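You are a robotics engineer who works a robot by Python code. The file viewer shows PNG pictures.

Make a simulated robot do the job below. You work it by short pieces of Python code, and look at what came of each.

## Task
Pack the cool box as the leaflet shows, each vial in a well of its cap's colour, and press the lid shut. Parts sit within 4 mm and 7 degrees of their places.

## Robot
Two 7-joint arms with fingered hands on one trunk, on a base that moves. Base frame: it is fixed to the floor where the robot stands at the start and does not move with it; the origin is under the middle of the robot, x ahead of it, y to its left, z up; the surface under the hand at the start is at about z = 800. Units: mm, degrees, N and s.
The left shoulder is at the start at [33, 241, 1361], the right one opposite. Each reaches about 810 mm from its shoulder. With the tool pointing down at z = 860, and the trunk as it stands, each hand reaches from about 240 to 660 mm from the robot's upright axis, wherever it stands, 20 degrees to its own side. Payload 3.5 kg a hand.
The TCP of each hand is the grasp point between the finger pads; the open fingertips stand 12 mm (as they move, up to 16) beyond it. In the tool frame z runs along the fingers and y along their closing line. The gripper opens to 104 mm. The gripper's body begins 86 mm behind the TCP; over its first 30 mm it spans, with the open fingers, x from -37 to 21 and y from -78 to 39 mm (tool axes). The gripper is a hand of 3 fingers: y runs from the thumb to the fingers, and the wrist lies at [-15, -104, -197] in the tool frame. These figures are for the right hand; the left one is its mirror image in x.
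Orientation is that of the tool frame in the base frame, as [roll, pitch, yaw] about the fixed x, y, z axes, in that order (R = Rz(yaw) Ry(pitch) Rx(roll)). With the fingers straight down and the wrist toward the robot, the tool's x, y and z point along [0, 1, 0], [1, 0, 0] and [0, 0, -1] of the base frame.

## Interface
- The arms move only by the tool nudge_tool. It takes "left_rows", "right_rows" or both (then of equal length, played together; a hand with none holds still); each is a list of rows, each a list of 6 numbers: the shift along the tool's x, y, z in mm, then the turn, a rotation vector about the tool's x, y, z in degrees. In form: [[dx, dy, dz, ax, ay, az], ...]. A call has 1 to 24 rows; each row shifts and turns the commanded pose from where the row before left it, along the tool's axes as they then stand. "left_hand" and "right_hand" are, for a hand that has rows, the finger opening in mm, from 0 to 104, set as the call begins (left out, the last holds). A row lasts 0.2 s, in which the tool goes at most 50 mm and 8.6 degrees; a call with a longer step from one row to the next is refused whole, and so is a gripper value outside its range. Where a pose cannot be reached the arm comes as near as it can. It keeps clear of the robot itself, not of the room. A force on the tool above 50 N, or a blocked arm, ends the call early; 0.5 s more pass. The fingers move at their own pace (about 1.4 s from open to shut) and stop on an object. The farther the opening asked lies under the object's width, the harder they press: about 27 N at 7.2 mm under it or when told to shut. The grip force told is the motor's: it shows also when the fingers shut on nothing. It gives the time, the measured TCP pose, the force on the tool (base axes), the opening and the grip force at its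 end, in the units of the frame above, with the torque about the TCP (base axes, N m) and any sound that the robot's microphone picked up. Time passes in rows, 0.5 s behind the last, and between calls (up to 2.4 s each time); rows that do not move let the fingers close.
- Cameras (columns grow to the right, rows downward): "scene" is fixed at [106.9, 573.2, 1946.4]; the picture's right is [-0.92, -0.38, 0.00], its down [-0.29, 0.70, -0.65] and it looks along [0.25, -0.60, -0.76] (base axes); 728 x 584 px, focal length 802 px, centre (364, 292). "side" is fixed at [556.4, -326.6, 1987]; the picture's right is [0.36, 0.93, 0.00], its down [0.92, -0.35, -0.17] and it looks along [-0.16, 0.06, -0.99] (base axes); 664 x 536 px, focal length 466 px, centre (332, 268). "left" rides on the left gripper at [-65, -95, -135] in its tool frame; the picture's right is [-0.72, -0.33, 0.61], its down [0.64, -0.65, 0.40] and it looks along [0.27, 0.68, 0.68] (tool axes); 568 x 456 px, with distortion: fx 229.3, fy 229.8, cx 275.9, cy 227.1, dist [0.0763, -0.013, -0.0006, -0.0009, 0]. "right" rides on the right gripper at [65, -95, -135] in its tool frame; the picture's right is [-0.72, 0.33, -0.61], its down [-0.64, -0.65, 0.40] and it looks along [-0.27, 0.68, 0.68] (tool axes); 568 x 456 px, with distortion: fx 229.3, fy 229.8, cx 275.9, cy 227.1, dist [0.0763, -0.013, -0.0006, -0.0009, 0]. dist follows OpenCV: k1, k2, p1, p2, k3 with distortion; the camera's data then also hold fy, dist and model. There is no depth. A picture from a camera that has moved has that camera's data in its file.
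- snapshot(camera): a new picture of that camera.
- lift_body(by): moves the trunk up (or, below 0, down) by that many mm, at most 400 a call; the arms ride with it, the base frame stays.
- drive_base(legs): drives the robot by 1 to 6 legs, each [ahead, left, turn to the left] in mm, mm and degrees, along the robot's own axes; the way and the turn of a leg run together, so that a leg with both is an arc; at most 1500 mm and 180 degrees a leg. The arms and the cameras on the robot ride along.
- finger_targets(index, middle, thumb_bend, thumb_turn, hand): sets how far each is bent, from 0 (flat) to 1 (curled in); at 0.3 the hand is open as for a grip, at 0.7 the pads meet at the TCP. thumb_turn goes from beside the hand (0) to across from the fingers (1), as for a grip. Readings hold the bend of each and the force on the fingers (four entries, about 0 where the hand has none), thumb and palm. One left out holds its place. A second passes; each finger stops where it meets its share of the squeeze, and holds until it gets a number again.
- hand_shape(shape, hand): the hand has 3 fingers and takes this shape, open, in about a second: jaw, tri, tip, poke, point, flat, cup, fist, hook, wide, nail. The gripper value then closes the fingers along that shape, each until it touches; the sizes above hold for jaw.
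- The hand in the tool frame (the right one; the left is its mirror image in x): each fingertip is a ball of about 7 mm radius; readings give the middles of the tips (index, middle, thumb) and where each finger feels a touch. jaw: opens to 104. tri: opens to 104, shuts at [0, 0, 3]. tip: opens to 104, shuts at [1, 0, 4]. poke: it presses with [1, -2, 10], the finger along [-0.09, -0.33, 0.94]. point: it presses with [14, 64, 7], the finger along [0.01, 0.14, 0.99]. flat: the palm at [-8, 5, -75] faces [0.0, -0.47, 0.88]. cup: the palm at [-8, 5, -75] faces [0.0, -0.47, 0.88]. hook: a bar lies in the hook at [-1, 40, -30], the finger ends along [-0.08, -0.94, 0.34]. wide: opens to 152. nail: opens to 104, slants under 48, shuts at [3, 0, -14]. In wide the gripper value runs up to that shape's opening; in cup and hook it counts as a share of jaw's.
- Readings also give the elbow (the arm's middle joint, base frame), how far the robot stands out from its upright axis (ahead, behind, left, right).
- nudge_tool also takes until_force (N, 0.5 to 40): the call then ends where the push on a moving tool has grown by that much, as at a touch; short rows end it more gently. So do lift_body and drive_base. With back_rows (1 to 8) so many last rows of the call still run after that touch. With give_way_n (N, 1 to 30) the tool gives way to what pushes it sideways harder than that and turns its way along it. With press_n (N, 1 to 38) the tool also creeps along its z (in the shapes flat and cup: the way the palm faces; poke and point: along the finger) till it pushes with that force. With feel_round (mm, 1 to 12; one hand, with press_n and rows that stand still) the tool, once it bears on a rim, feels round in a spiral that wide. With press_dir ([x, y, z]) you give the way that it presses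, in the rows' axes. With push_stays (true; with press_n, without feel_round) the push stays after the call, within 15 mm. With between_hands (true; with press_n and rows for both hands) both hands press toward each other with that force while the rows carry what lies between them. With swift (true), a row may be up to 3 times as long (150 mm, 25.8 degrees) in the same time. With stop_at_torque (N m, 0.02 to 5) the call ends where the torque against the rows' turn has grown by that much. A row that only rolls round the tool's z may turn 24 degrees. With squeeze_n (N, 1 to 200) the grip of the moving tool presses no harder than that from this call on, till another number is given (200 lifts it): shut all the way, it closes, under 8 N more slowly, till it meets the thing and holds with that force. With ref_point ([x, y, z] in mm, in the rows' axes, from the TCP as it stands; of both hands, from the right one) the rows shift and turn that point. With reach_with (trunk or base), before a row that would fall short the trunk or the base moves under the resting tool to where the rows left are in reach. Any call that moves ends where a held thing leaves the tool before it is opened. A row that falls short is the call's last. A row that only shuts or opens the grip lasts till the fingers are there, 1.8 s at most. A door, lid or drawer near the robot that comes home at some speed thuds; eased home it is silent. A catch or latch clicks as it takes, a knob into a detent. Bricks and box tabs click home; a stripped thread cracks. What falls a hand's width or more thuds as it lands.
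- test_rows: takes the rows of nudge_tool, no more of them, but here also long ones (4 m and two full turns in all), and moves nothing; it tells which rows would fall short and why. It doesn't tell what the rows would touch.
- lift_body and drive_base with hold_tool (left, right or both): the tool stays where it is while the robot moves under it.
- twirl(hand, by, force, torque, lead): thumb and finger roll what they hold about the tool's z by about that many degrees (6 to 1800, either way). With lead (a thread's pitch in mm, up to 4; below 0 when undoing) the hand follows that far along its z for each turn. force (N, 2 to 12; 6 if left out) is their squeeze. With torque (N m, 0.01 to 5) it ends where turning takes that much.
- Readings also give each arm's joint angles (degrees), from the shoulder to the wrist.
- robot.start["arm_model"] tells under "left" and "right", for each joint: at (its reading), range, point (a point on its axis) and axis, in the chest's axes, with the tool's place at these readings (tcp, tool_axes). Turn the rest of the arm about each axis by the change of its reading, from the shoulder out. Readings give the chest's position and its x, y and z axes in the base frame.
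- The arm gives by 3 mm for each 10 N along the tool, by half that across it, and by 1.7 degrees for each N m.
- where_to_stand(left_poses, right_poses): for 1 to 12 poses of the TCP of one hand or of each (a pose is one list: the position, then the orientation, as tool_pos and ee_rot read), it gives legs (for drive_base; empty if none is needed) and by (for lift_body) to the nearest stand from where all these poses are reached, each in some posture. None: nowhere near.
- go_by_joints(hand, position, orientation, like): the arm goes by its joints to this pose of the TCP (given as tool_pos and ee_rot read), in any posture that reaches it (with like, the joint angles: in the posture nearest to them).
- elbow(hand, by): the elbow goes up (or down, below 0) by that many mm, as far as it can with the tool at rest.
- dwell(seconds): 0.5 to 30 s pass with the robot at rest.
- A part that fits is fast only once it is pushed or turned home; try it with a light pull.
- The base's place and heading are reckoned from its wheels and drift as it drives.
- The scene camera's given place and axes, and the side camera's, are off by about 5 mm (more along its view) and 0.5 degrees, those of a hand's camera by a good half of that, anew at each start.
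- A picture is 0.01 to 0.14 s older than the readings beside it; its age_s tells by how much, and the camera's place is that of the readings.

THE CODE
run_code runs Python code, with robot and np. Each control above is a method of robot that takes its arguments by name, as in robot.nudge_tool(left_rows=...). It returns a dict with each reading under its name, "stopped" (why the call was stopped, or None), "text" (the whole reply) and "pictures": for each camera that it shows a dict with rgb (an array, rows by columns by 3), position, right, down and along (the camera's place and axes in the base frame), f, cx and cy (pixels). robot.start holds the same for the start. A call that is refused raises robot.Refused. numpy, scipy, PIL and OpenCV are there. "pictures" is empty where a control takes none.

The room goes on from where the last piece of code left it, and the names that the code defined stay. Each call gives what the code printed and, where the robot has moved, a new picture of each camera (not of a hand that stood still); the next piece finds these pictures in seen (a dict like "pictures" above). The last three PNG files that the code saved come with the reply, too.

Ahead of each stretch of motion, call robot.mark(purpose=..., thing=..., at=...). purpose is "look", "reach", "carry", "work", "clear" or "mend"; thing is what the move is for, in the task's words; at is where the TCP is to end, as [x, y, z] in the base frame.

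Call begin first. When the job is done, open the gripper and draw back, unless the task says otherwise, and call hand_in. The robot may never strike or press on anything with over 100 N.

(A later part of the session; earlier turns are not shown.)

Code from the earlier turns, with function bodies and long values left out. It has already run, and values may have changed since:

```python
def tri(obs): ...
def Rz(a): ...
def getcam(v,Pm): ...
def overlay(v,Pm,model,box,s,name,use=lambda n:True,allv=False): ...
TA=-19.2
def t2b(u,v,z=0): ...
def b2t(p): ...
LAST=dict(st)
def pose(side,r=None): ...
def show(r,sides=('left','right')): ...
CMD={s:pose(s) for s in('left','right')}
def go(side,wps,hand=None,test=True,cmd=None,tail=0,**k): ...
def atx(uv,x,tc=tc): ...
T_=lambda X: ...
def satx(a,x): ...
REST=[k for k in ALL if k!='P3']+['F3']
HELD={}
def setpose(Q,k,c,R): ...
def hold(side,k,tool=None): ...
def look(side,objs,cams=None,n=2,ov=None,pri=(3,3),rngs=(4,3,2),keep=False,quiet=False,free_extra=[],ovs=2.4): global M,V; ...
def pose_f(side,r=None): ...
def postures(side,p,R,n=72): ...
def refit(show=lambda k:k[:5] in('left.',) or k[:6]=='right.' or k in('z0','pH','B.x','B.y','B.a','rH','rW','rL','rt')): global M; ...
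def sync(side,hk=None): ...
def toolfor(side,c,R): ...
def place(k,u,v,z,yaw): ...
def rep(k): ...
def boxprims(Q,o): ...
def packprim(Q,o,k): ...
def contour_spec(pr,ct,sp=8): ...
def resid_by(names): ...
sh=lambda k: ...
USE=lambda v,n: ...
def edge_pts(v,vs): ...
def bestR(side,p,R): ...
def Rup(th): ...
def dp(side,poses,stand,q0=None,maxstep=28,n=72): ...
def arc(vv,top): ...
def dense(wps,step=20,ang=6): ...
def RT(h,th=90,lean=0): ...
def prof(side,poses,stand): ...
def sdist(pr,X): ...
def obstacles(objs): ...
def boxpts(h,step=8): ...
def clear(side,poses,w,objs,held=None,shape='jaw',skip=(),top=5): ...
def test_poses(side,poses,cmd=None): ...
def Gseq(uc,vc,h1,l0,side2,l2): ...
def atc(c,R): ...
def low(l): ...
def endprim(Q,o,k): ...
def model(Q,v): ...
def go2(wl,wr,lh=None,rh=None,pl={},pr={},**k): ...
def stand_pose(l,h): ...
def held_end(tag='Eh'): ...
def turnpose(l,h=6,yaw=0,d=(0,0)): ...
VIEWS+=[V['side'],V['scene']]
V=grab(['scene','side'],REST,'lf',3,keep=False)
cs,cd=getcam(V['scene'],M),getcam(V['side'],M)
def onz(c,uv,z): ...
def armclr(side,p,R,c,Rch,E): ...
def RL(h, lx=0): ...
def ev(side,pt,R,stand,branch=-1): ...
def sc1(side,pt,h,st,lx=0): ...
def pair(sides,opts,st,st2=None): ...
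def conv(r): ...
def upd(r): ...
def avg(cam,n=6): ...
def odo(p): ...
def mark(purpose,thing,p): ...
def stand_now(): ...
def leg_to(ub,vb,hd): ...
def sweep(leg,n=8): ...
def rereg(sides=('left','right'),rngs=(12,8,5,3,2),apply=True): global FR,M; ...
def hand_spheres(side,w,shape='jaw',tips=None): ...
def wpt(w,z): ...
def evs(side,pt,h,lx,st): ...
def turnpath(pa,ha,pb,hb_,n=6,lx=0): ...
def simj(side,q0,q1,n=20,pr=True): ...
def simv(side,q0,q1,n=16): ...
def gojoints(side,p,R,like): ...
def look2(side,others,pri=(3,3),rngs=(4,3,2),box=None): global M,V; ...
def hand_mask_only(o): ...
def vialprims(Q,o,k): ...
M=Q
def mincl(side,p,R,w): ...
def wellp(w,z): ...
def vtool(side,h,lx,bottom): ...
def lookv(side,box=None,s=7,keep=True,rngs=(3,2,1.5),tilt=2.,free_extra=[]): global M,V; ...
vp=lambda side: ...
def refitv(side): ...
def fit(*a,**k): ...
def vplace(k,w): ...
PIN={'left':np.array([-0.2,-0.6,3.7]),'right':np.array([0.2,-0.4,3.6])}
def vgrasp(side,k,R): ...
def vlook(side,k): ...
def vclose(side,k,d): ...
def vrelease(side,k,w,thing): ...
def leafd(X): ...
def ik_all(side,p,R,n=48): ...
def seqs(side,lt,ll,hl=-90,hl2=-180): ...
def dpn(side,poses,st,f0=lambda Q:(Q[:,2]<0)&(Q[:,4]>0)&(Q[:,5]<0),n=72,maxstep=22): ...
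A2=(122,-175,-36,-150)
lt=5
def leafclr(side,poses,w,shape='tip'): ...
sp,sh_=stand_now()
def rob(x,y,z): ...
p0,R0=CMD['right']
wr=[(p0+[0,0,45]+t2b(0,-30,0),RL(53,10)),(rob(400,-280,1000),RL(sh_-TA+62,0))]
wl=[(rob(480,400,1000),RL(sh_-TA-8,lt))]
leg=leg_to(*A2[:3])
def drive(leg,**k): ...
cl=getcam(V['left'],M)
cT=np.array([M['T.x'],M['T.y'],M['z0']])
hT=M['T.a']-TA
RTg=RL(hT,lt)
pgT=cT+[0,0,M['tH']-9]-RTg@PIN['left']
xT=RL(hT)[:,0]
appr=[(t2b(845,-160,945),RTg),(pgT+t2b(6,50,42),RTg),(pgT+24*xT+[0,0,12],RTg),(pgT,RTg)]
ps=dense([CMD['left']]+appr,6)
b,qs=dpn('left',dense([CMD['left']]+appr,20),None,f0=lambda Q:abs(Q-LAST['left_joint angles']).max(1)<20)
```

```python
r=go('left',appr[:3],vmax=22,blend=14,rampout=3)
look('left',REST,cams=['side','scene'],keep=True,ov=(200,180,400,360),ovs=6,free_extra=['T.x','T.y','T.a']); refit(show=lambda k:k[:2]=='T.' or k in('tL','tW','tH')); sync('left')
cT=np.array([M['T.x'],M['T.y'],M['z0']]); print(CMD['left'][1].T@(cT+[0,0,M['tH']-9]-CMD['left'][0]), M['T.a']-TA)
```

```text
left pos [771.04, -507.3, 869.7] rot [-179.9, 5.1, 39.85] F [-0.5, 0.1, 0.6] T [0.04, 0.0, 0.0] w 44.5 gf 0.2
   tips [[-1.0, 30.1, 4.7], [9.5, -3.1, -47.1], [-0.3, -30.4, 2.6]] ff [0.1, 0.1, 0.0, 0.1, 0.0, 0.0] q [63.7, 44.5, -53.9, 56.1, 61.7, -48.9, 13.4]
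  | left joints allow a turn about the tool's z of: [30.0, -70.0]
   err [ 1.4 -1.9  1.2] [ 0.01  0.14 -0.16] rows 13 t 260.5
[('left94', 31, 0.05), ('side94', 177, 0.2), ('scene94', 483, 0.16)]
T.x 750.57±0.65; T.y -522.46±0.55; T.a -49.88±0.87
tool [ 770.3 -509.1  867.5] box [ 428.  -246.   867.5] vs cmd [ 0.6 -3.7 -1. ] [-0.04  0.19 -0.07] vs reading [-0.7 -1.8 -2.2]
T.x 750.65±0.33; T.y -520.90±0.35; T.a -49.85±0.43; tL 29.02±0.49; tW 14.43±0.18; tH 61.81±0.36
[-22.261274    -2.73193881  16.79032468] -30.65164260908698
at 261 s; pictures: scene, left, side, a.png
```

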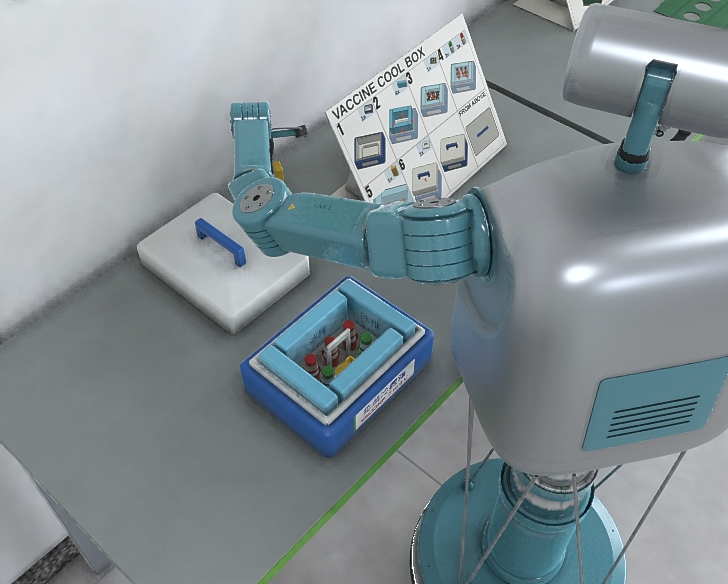

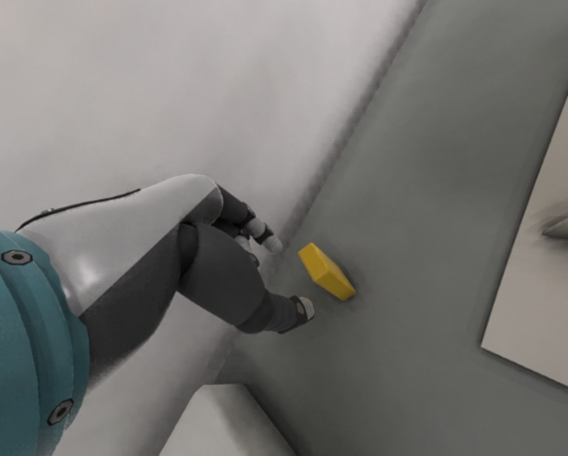

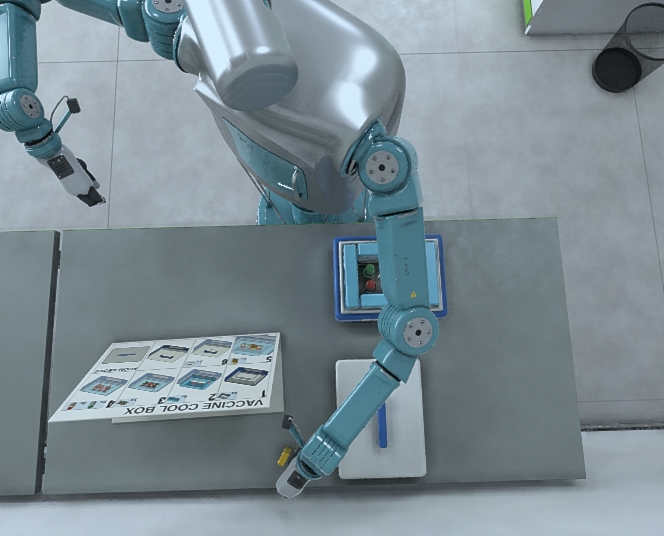

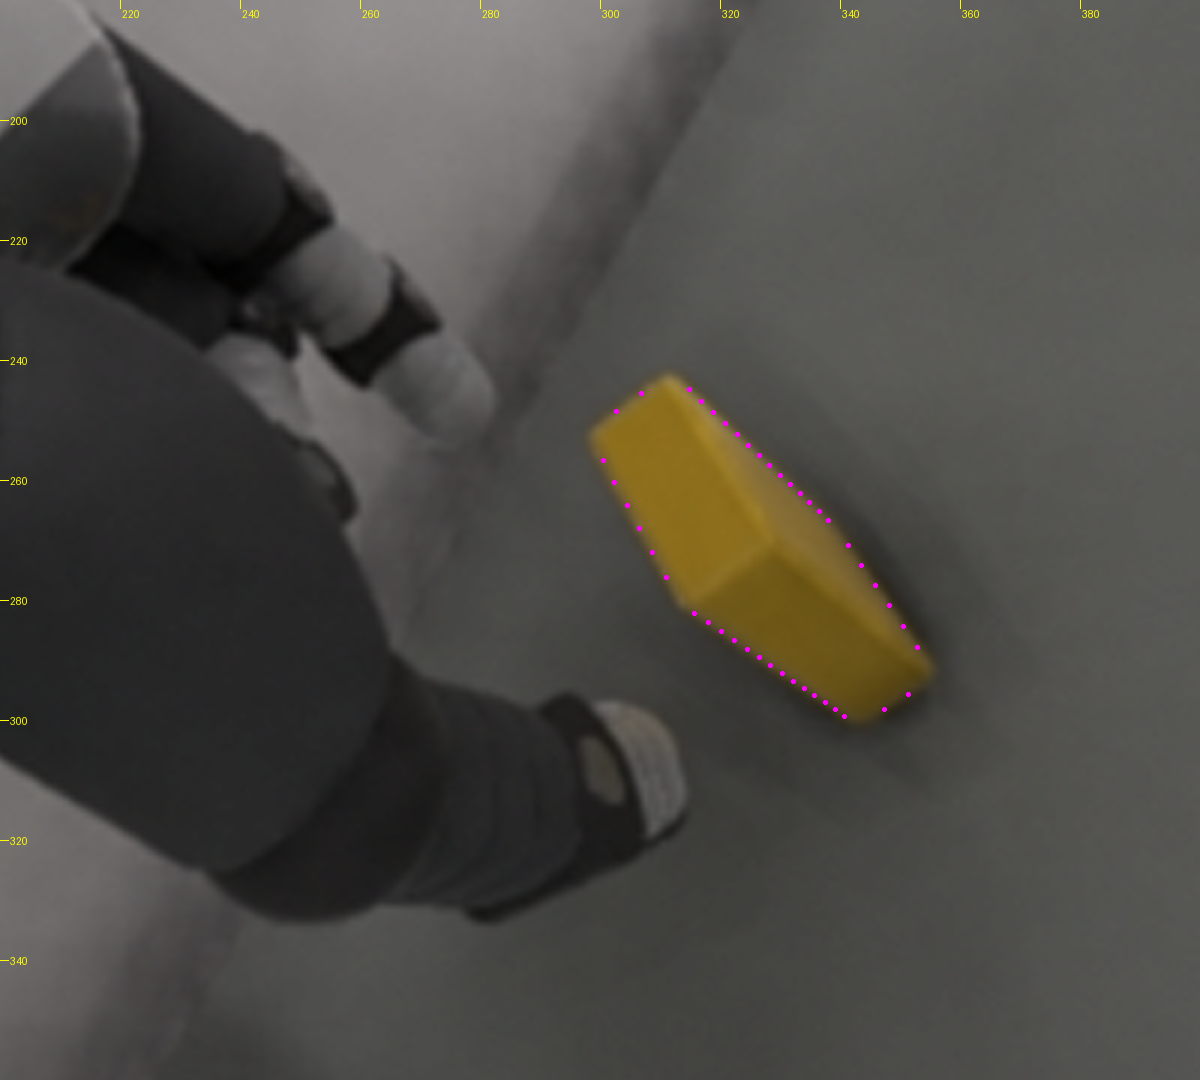

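```python
hT=M['T.a']-TA; RTg=RL(hT,lt); PT=np.array([-0.4,-0.6,3.7]); pgT=cT+[0,0,M['tH']-8]-RTg@PT
r=go('left',[(pgT,RTg)],vmax=8,ramp=1,rampout=2)
look('left',REST,cams=['side','scene'],keep=True,ov=(200,180,400,360),ovs=6); sync('left')
p0,R0=CMD['left']; d=R0.T@(pgT-p0); print('to go',d.round(1)); leafclr('left',[CMD['left']],46)
```

```text
left pos [750.52, -520.53, 857.6] rot [-179.9, 5.1, 39.85] F [-0.1, -0.5, 0.2] T [0.01, -0.05, -0.01] w 44.5 gf 0.0
   tips [[-1.0, 30.1, 4.7], [9.5, -3.1, -47.1], [-0.3, -30.4, 2.6]] ff [0.0, 0.1, 0.0, 0.0, 0.1, 0.0] q [62.4, 43.4, -54.6, 58.8, 58.0, -48.6, 18.5]
  | left joints allow a turn about the tool's z of: [30.0, -80.0]
   err [-1.1  0.4  0. ] [ 0.01  0.14 -0.31] rows 5 t 262.0
[('left95', 24, 0.13), ('side95', 188, 0.19), ('scene95', 486, 0.16)]

tool [ 750.7 -520.   857.8] box [ 413.  -262.7  857.8] vs cmd [-0.9  0.9  0.2] [-0.07  0.12 -0.32] vs reading [0.2 0.5 0.2]
to go [0.1 1.2 0.2]
leaf/wall 25 cable [ -55. -100. -175.] @ 0 of 1
at 262 s; pictures: scene, left, side, a.png
```

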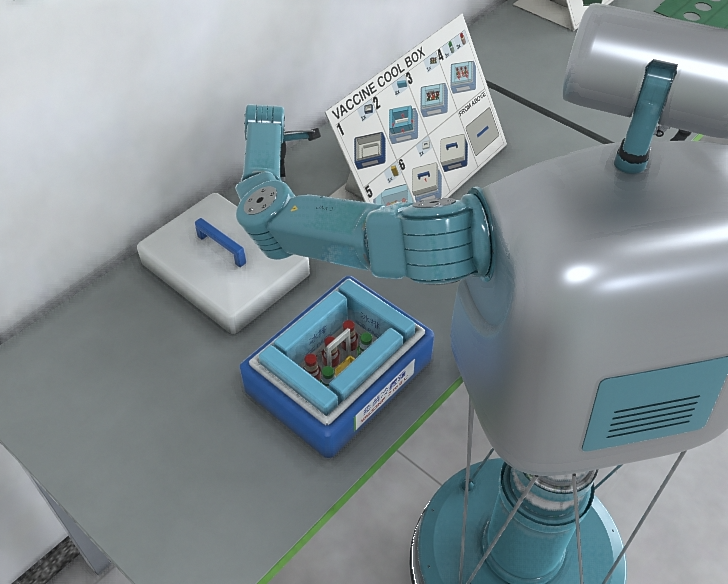

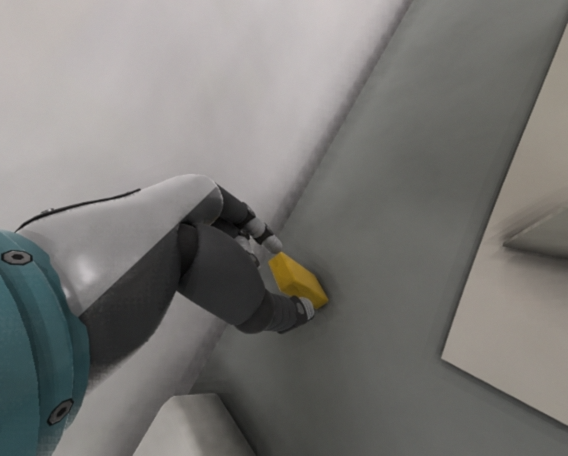

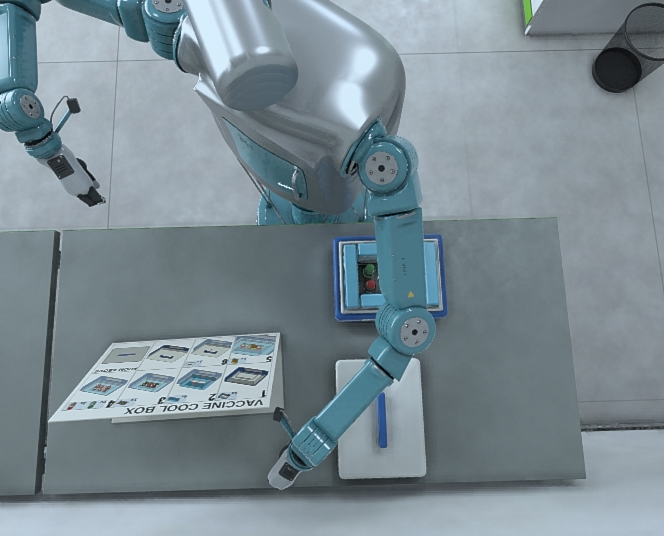

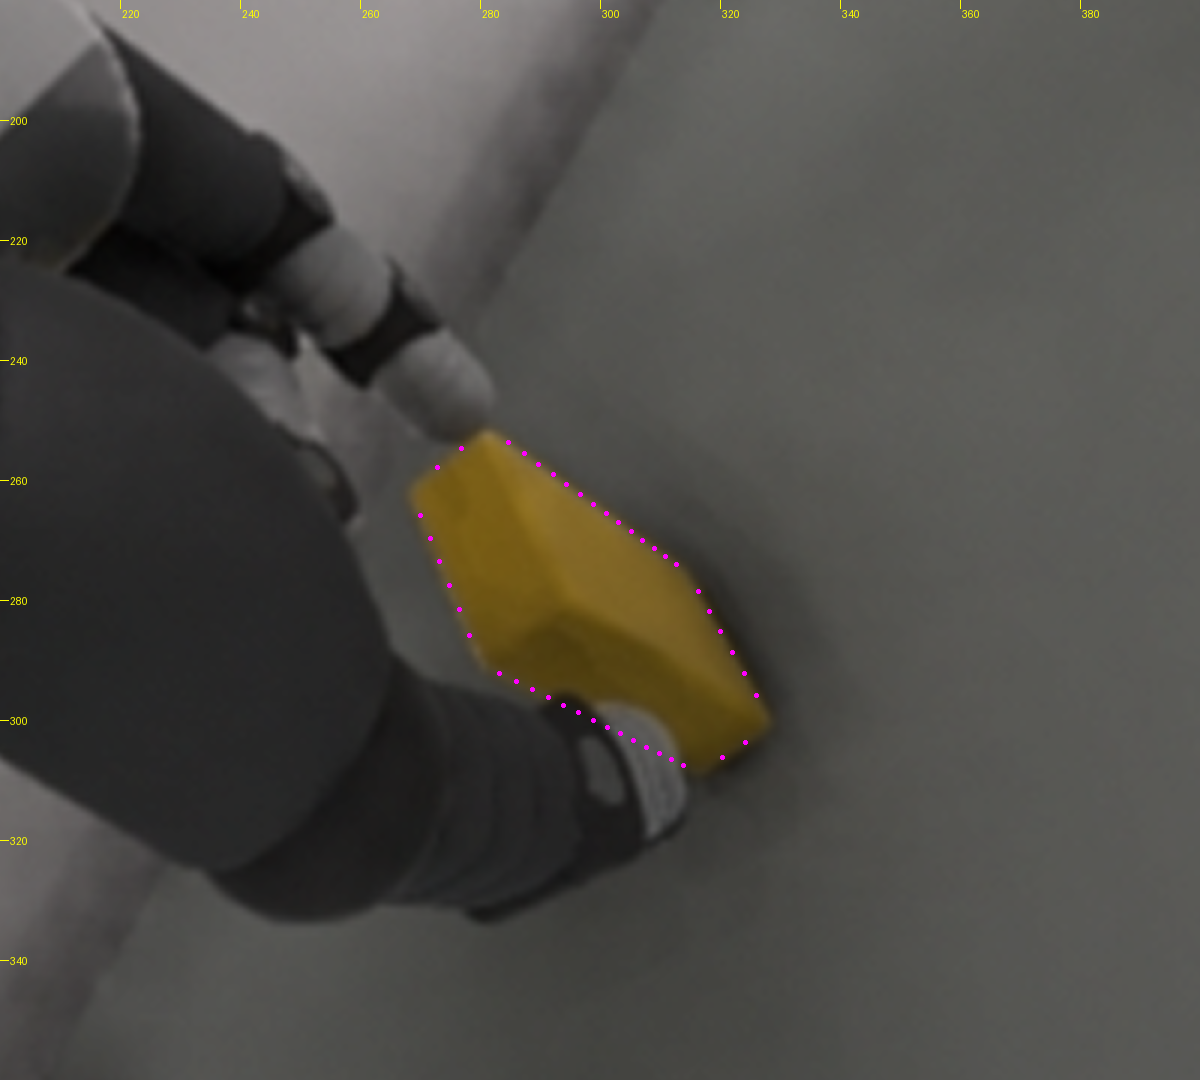

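```python
r=go('left',[(p0+R0@d*0.6,R0)],hand=0,squeeze_n=7.5,tail=5,ramp=0,test=False); print(r['left_touch'])
hold('left','T'); REST.remove('T')
look('left',REST,cams=['side'],ov=(200,180,400,360),ovs=6,pri=(1,1.5)); sync('left')
p0,R0=CMD['left']; pw=t2b(565,95,1000); Rw=RL(-72,lt)
wl=[(p0+t2b(2,8,14),R0),(p0+t2b(-2,60,55),R0),(t2b(800,-90,985),RL(-38,lt)),(pw,Rw)]
tpts=lambda:HELD['left'][0]+(boxpts((14.8,7.2,31),5)+[0,0,31])@HELD['left'][1].T
ps=dense([CMD['left']]+wl,6); leafclr('left',ps,26); clear('left',ps[3:],26,REST,tpts(),shape='tip')
go('left',wl,vmax=28,wmax=6,blend=12,ramp=3,test='only')
```

```text
left pos [752.42, -519.12, 858.1] rot [-179.9, 5.1, 39.85] F [0.6, -0.6, -0.4] T [0.02, 0.01, -0.02] w 24.6 gf 7.5
   tips [[0.1, 19.5, 4.1], [9.4, -3.0, -57.2], [-0.4, -20.8, 3.1]] ff [6.8, 0.0, 0.0, 0.0, 6.9, 0.1] q [62.5, 43.2, -54.6, 58.4, 58.1, -48.6, 18.2]
  | left joints allow a turn about the tool's z of: [30.0, -70.0]
   err [1.2 1.4 0.5] [0.08 0.02 0.01] rows 6 t 264.2
[[-0.2, 14.9, 3.5], None, [0.3, -15.4, 2.9]]
[('left96', 21, 0.21), ('side96', 185, 0.18)]

held in tool [ 4.7 -0.8 56.2] box frame [ 413.9 -262.8  800.6] yaw -30.80 tilt 0.23 0.39 sig [np.float64(0.75), np.float64(0.69), np.float64(0.9), np.float64(1.23), np.float64(0.62), np.float64(1.28)]
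tool [ 752.4 -520.8  857. ] box [ 414.9 -262.9  857. ] vs cmd [ 1.1 -0.3 -0.6] [0.07 0.09 0.17] vs reading [-0.1 -1.7 -1.1]
held [ 4.7 -0.8 56.2] box [ 413.9 -262.8  800.6] yaw -30.80 tilt 0.23 0.39
leaf/wall 27 cable [ -55. -100. -175.] @ 1 of 90
clear: table/held 14.4@0, occleaf/body 30.7@2, Lbody/held 37.0@20, Lbar/held 40.2@48, PL/held 40.3@86 of 87
22 every row is in reach
left fingertips at the last pose, as now bent (base frame): [[560.0, -117.0, 996.0], [574.0, -95.0, 1056.0], [561.0, -77.0, 997.0]]
at 264 s; pictures: scene, left, side, a.png
```

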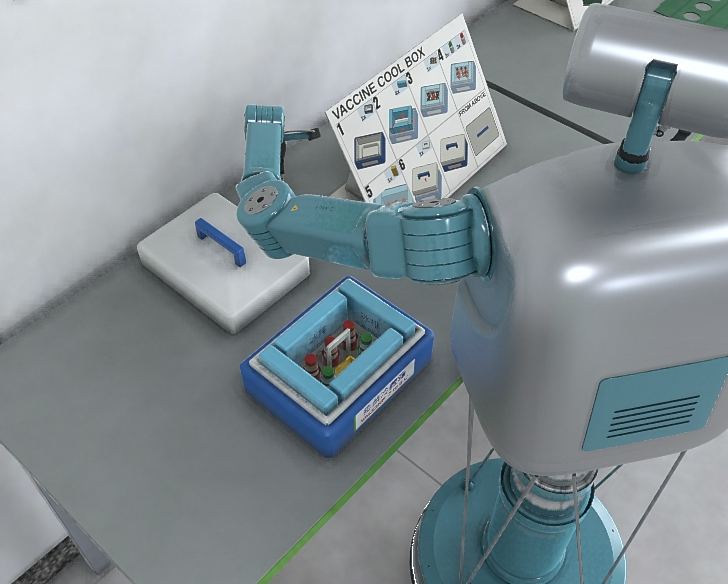

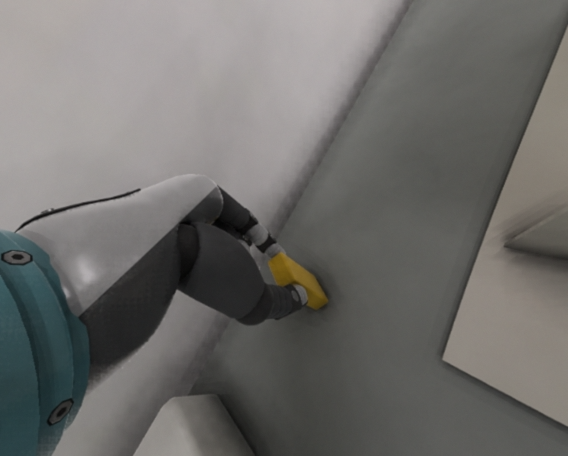

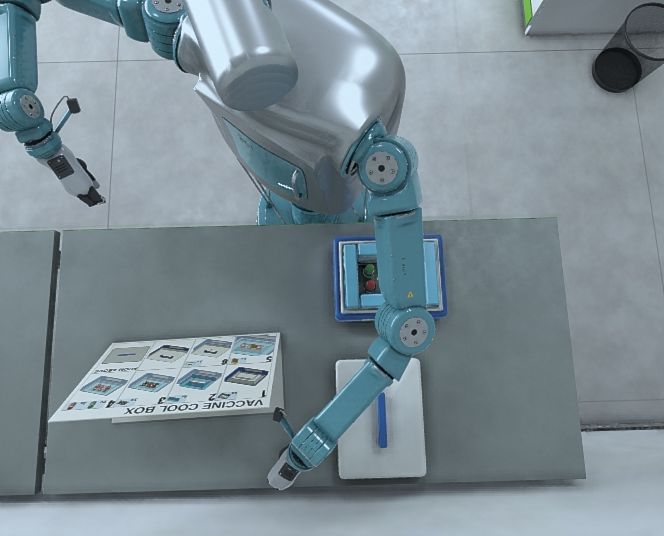

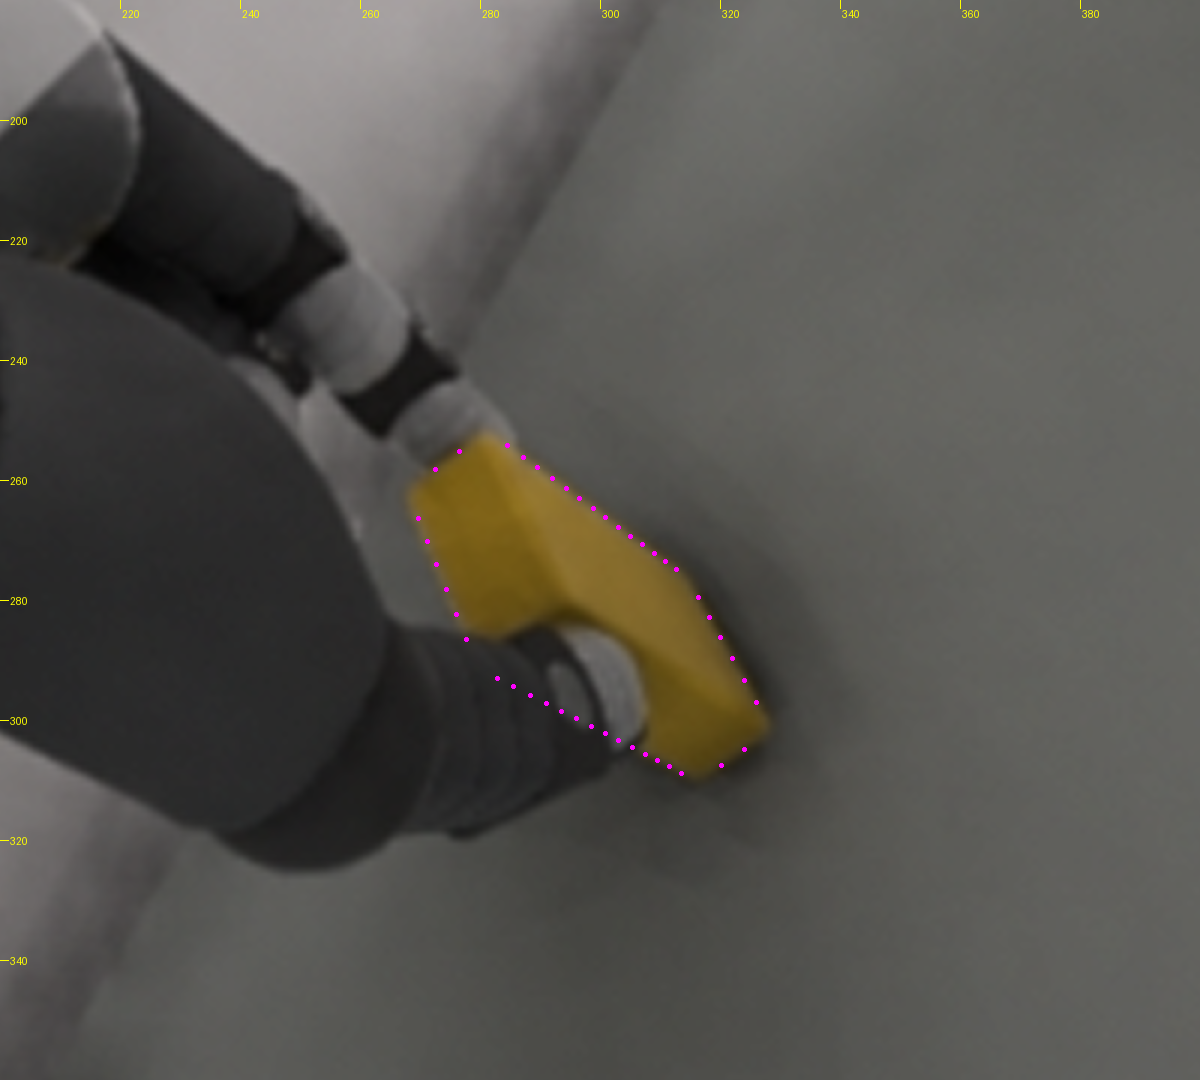

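```python
mark('carry','yellow tag',pw)
r=go('left',wl,vmax=28,wmax=6,blend=12,ramp=3)
look('left',REST,cams=['side','scene'],ov=True,pri=(1,1.5)); sync('left')
Fst=(122,-12,26,-150); leg=leg_to(*Fst[:3]); print(leg); sweep(leg)
```

```text
left pos [561.26, -96.56, 999.7] rot [180.0, 4.8, -0.85] F [-0.5, -0.4, -1.3] T [-0.01, 0.02, 0.01] w 24.0 gf 7.5
   tips [[0.1, 19.5, 4.1], [9.5, -2.0, -58.3], [-0.4, -20.8, 3.1]] ff [6.8, 0.0, 0.0, 0.0, 6.9, 0.0] q [76.0, 136.4, -88.2, 123.2, 133.8, -54.3, -65.8]
  | left joints allow a turn about the tool's z of: [160.0, -30.0]
   err [-3.6 -0.5 -0.3] [-0.   -0.2   0.35] rows 22 t 269.1
[('left97', 441, 0.19), ('side97', 616, 0.25), ('scene97', 75, 0.07)]

held in tool [ 4.7 -1.2 55.8] box frame [ 95.8  76.6 943.4] yaw -71.81 tilt 0.74 0.27 sig [np.float64(0.46), np.float64(0.69), np.float64(0.89), np.float64(1.11), np.float64(0.61), np.float64(1.26)]
tool [561.4 -96.9 999.4] box [ 96.   75.4 999.4] vs cmd [-3.4 -0.8 -0.6] [-0.02 -0.37  0.32] vs reading [ 0.2 -0.3 -0.3]
held [ 4.7 -1.2 55.8] box [ 95.8  76.6 943.4] yaw -71.81 tilt 0.74 0.27
[-15.567369020446753, 163.16456344748119, 62.453743710693814]
left ends [  93.  498. 1000.] leaflet 390 elbow [-187.  356. 1279.] 647
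clear: PL/index 85.9@0, PL/middle 87.9@0 of 8
right ends [ 604.  -89. 1000.] leaflet 82 elbow [ 479. -439. 1221.] 238
clear: occleaf/middle 83.0@5, occleaf/index 97.6@5 of 8
base [[132.0, -150.0], [139.0, -130.0], [143.0, -110.0], [144.0, -90.0], [143.0, -69.0], [138.0, -49.0], [131.0, -30.0], [122.0, -12.0]]
at 269 s; pictures: scene, left, side, a.png
```

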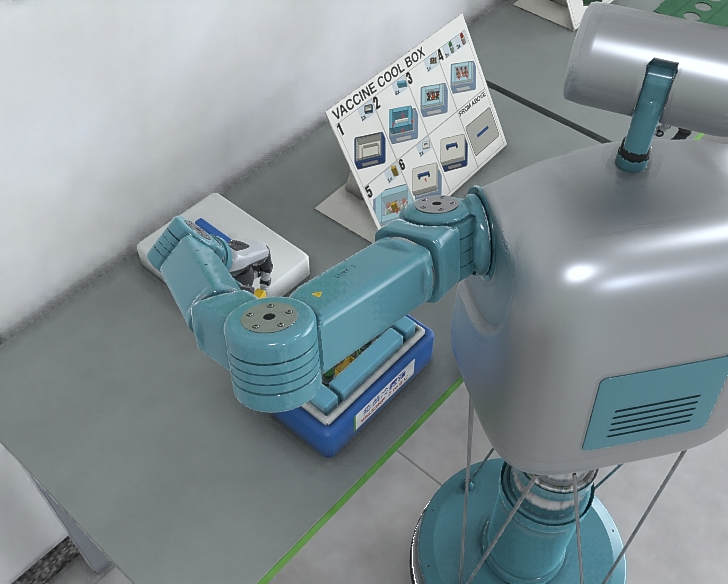

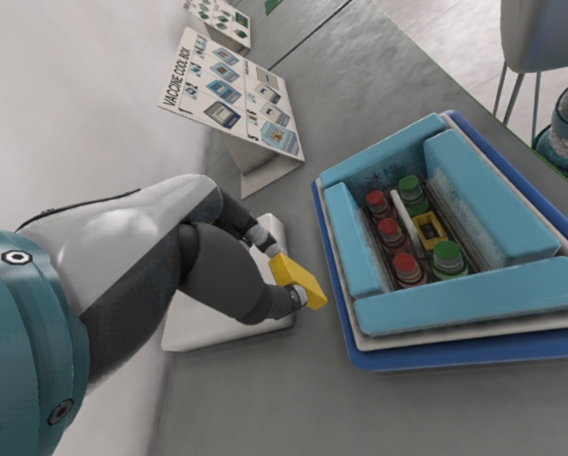

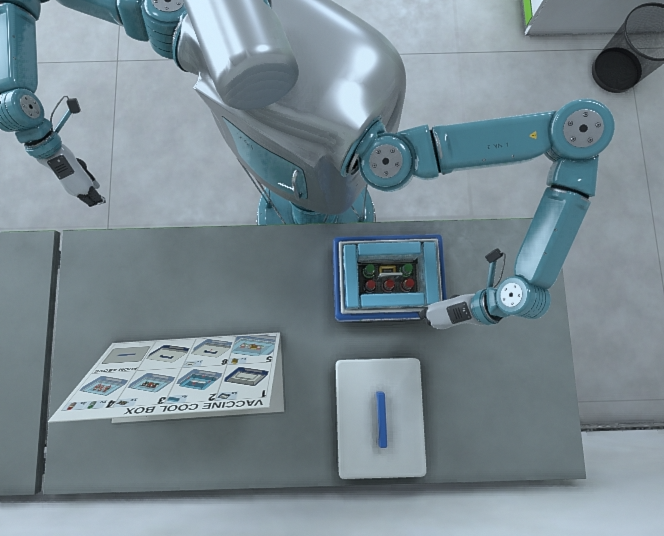

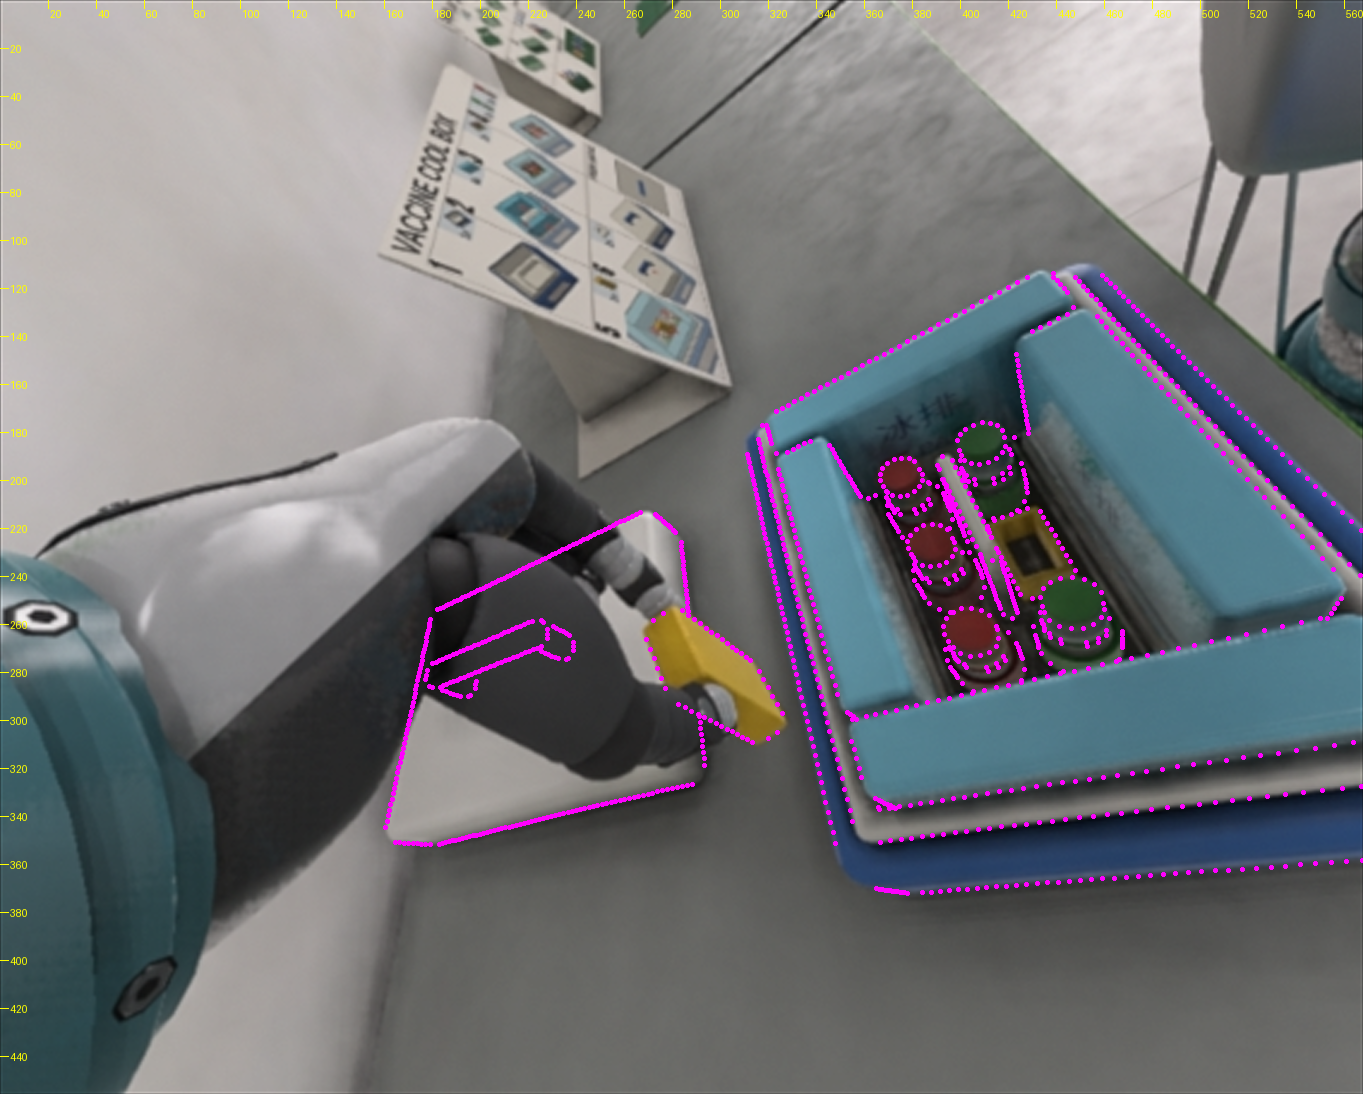

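```python
def leg_between(a,b):
    th=np.radians(b[2]-a[2]); d=(Rz(-a[2])@[b[0]-a[0],b[1]-a[1],0])[:2]; Vm=np.array([[np.sin(th),-(1-np.cos(th))],[1-np.cos(th),np.sin(th)]])/th
    x=np.linalg.solve(Vm,d); return [float(x[0]),float(x[1]),float(np.degrees(th))]
mid=(116,-90,-5); legs=[leg_to(*mid),leg_between(mid,Fst)]; print(legs)
mark('carry','yellow tag',CMD['left'][0])
r=upd(robot.drive_base(legs=legs,hold_tool='left')); show(r); print(b2t(stand_now()[0]).round(1),stand_now()[1]-TA,r['clock'])
for s in('left','right'): CMD[s]=pose(s); print(s,b2t(CMD[s][0]).round(1))
rereg()
```

```text
[[-34.180498975927414, 71.42226665150999, 31.453743710693818], [20.361348522095305, 76.53053249330178, 31.0]]
left pos [560.96, -96.87, 999.4] rot [180.0, 4.6, -0.65] F [-0.6, -0.3, -1.2] T [0.0, -0.01, 0.0] w 24.0 gf 7.5
   tips [[0.1, 19.5, 4.1], [9.5, -2.0, -58.3], [-0.4, -20.8, 3.1]] ff [6.8, 0.0, 0.1, 0.0, 6.9, 0.1] q [82.7, 6.4, -71.8, 78.3, 94.3, -72.5, -29.7]
right pos [535.69, -283.62, 999.5] rot [179.7, -0.1, 158.85] F [0.1, -0.1, 0.1] T [-0.03, -0.02, 0.02] w 22.2 gf 0.1
   tips [[0.0, 17.8, 4.8], [-8.3, -2.9, -46.3], [0.3, -18.4, 2.0]] ff [0.1, 0.0, 0.0, 0.0, 0.1, 0.0] q [111.8, 82.6, -108.3, 123.3, 105.8, -51.7, -27.5]
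[120.  -13.6   0. ] 26.44625628930618 278.5
left [561.6  93.  999.4]
right [599.2 -91.7 999.5]
[('left98', 451, 0.17)]
left98.x -2.91±0.40; left98.y -3.34±0.50; left98.z 2.66±0.19; left98.a 0.11±0.08; left98.b 0.48±0.07; left98.c 0.58±0.06
left est-read [-0.6 -3.9  0.7] [ 0.2  -0.09 -0.71]
[('right99', 409, 0.18)]
right99.x -2.73±0.51; right99.y 0.44±0.37; right99.z -4.15±0.18; right99.a -0.40±0.06; right99.b 0.25±0.08; right99.c 0.50±0.04
right est-read [-1.4 -4.2 -0. ] [-0.21 -0.05 -0.42]
shift [ 0.28  0.02 -0.53] res [ 0.4 -0.3  0.9 -0.4  0.3 -0.6]
stand [120.3 -13.5   0. ] 25.91
at 279 s; pictures: scene, right, side, a.png, b.png
```

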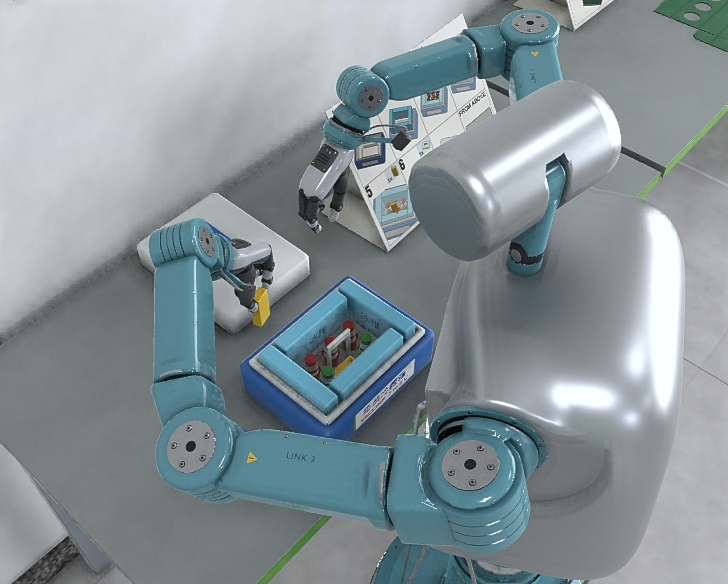

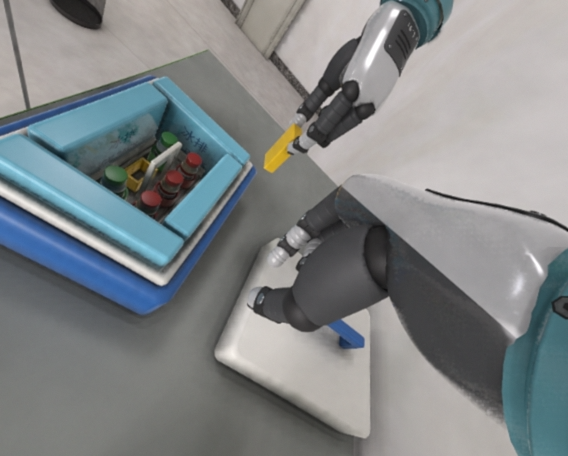

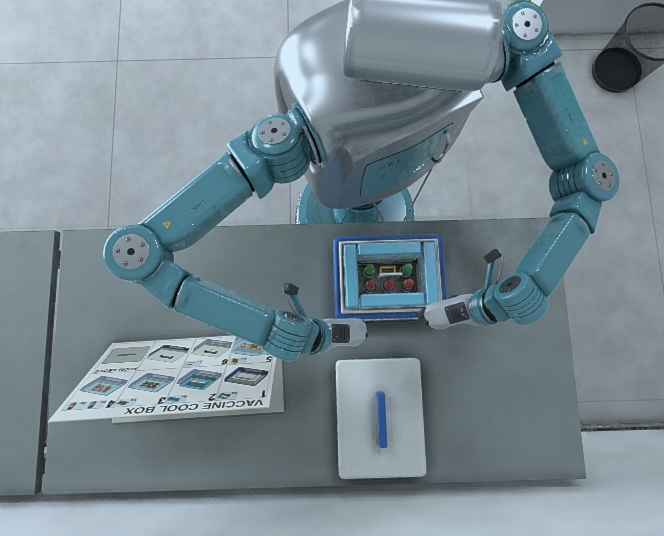

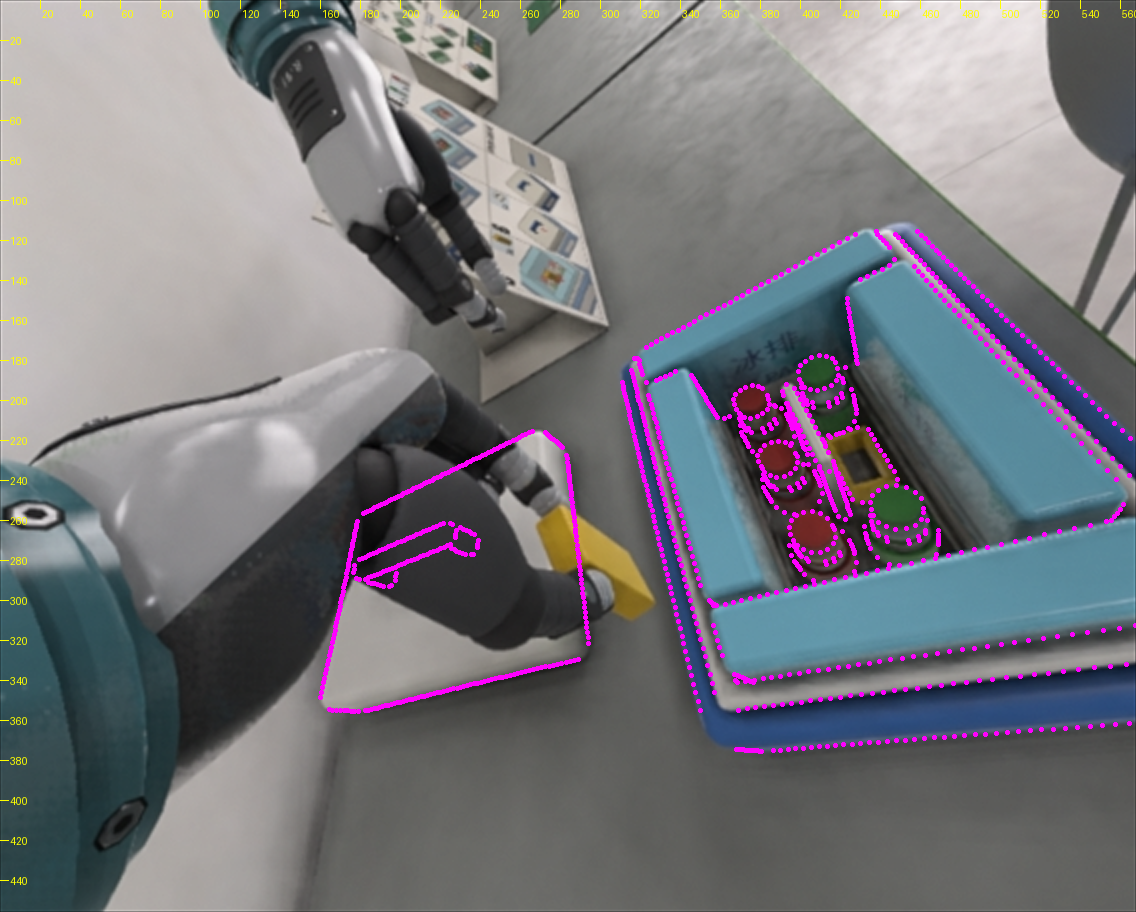

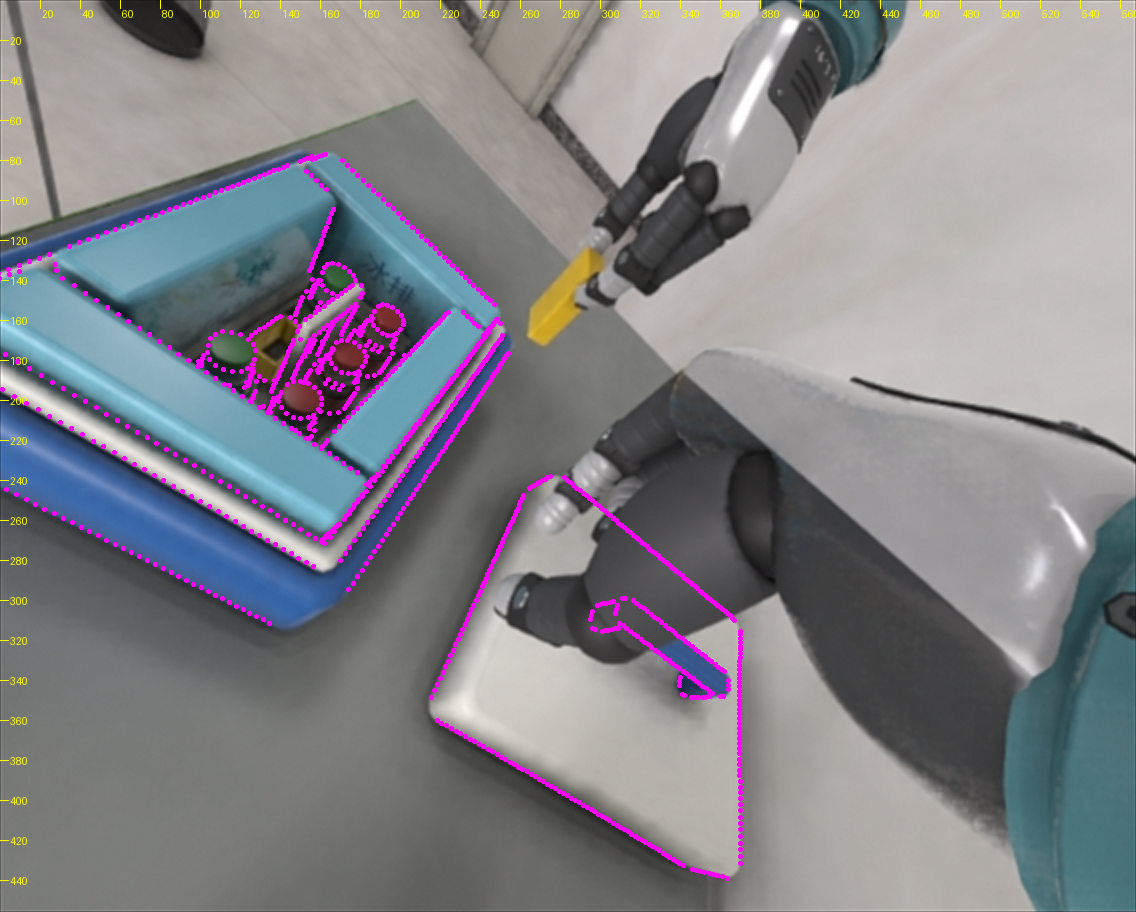

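```python
import inspect
r=look('left',REST,cams=['side','scene'],ov=True)
print(HELD['left'][0]); rep('T'); rep('KB'); rep('B'); rep('L')
```

```text
[('left100', 464, 0.17), ('side100', 605, 0.25), ('scene100', 410, 0.17)]

held in tool [ 5.  -0.7 56.4] box frame [ 96.4  72.6 943.2] yaw -72.72 tilt 0.74 0.30 sig [np.float64(0.71), np.float64(1.17), np.float64(2.07), np.float64(1.52), np.float64(0.77), np.float64(2.03)]
tool [ 560.4 -100.4  999.8] box [ 96.2  71.8 999.8] vs cmd [-0.4  0.7  0.4] [-0.01 -0.05 -0.14] vs reading [-0.4  0.7  0.4]
[ 4.99906701 -0.67610352 56.38937093]
T box [ 413.3 -263.5  800.1] yaw -30.79 tilt 0.00 0.00
KB box [-4.00e-01  1.00e-01  8.22e+02] yaw 179.75 tilt -0.02 0.07
B box [  0.    0.  800.1] yaw 0.00 tilt 0.00 0.00
L box [330.8 -35.6 800.1] yaw 89.82 tilt 0.00 0.00
at 279 s; pictures: a.png
```

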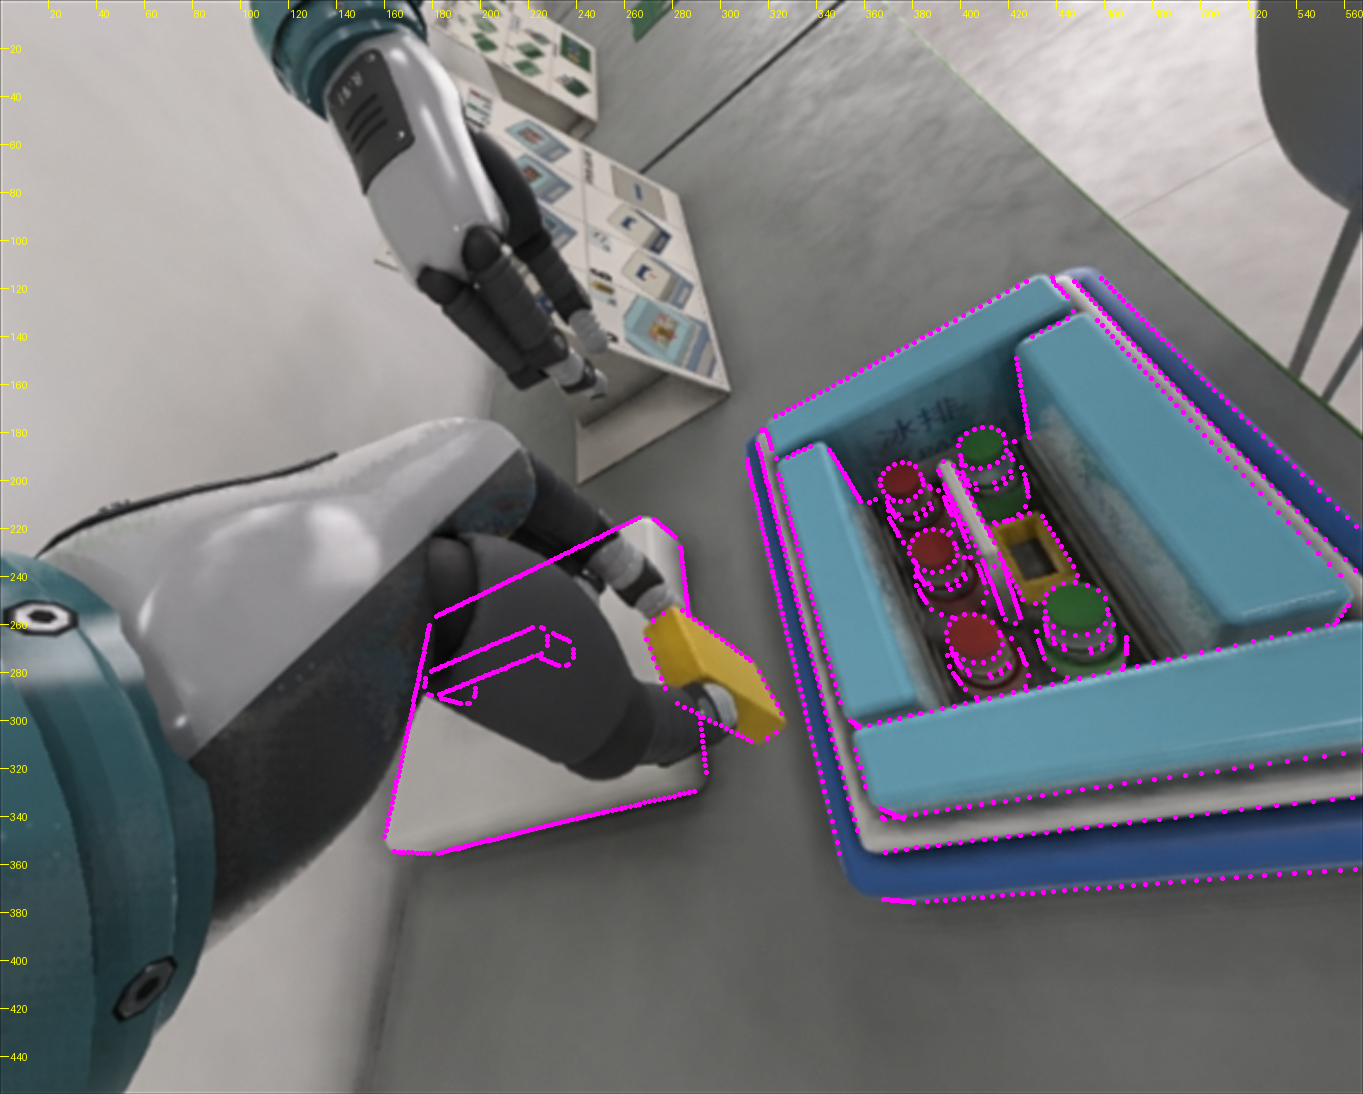

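```python
sync('left')
Rt=Rz(M['B']['a']-90) if 'a' in M['B'] else None
print(M['B'], M['KB'])
```

```text
held [ 5.  -0.7 56.4] box [ 96.4  72.6 943.2] yaw -72.72 tilt 0.74 0.30
Traceback (most recent call last):
  File "code150", line 2, in <module>
    Rt=Rz(M['B']['a']-90) if 'a' in M['B'] else None
                                    ~^^^^^
KeyError: 'B'
at 279 s; pictures: none, as the robot has not moved
```

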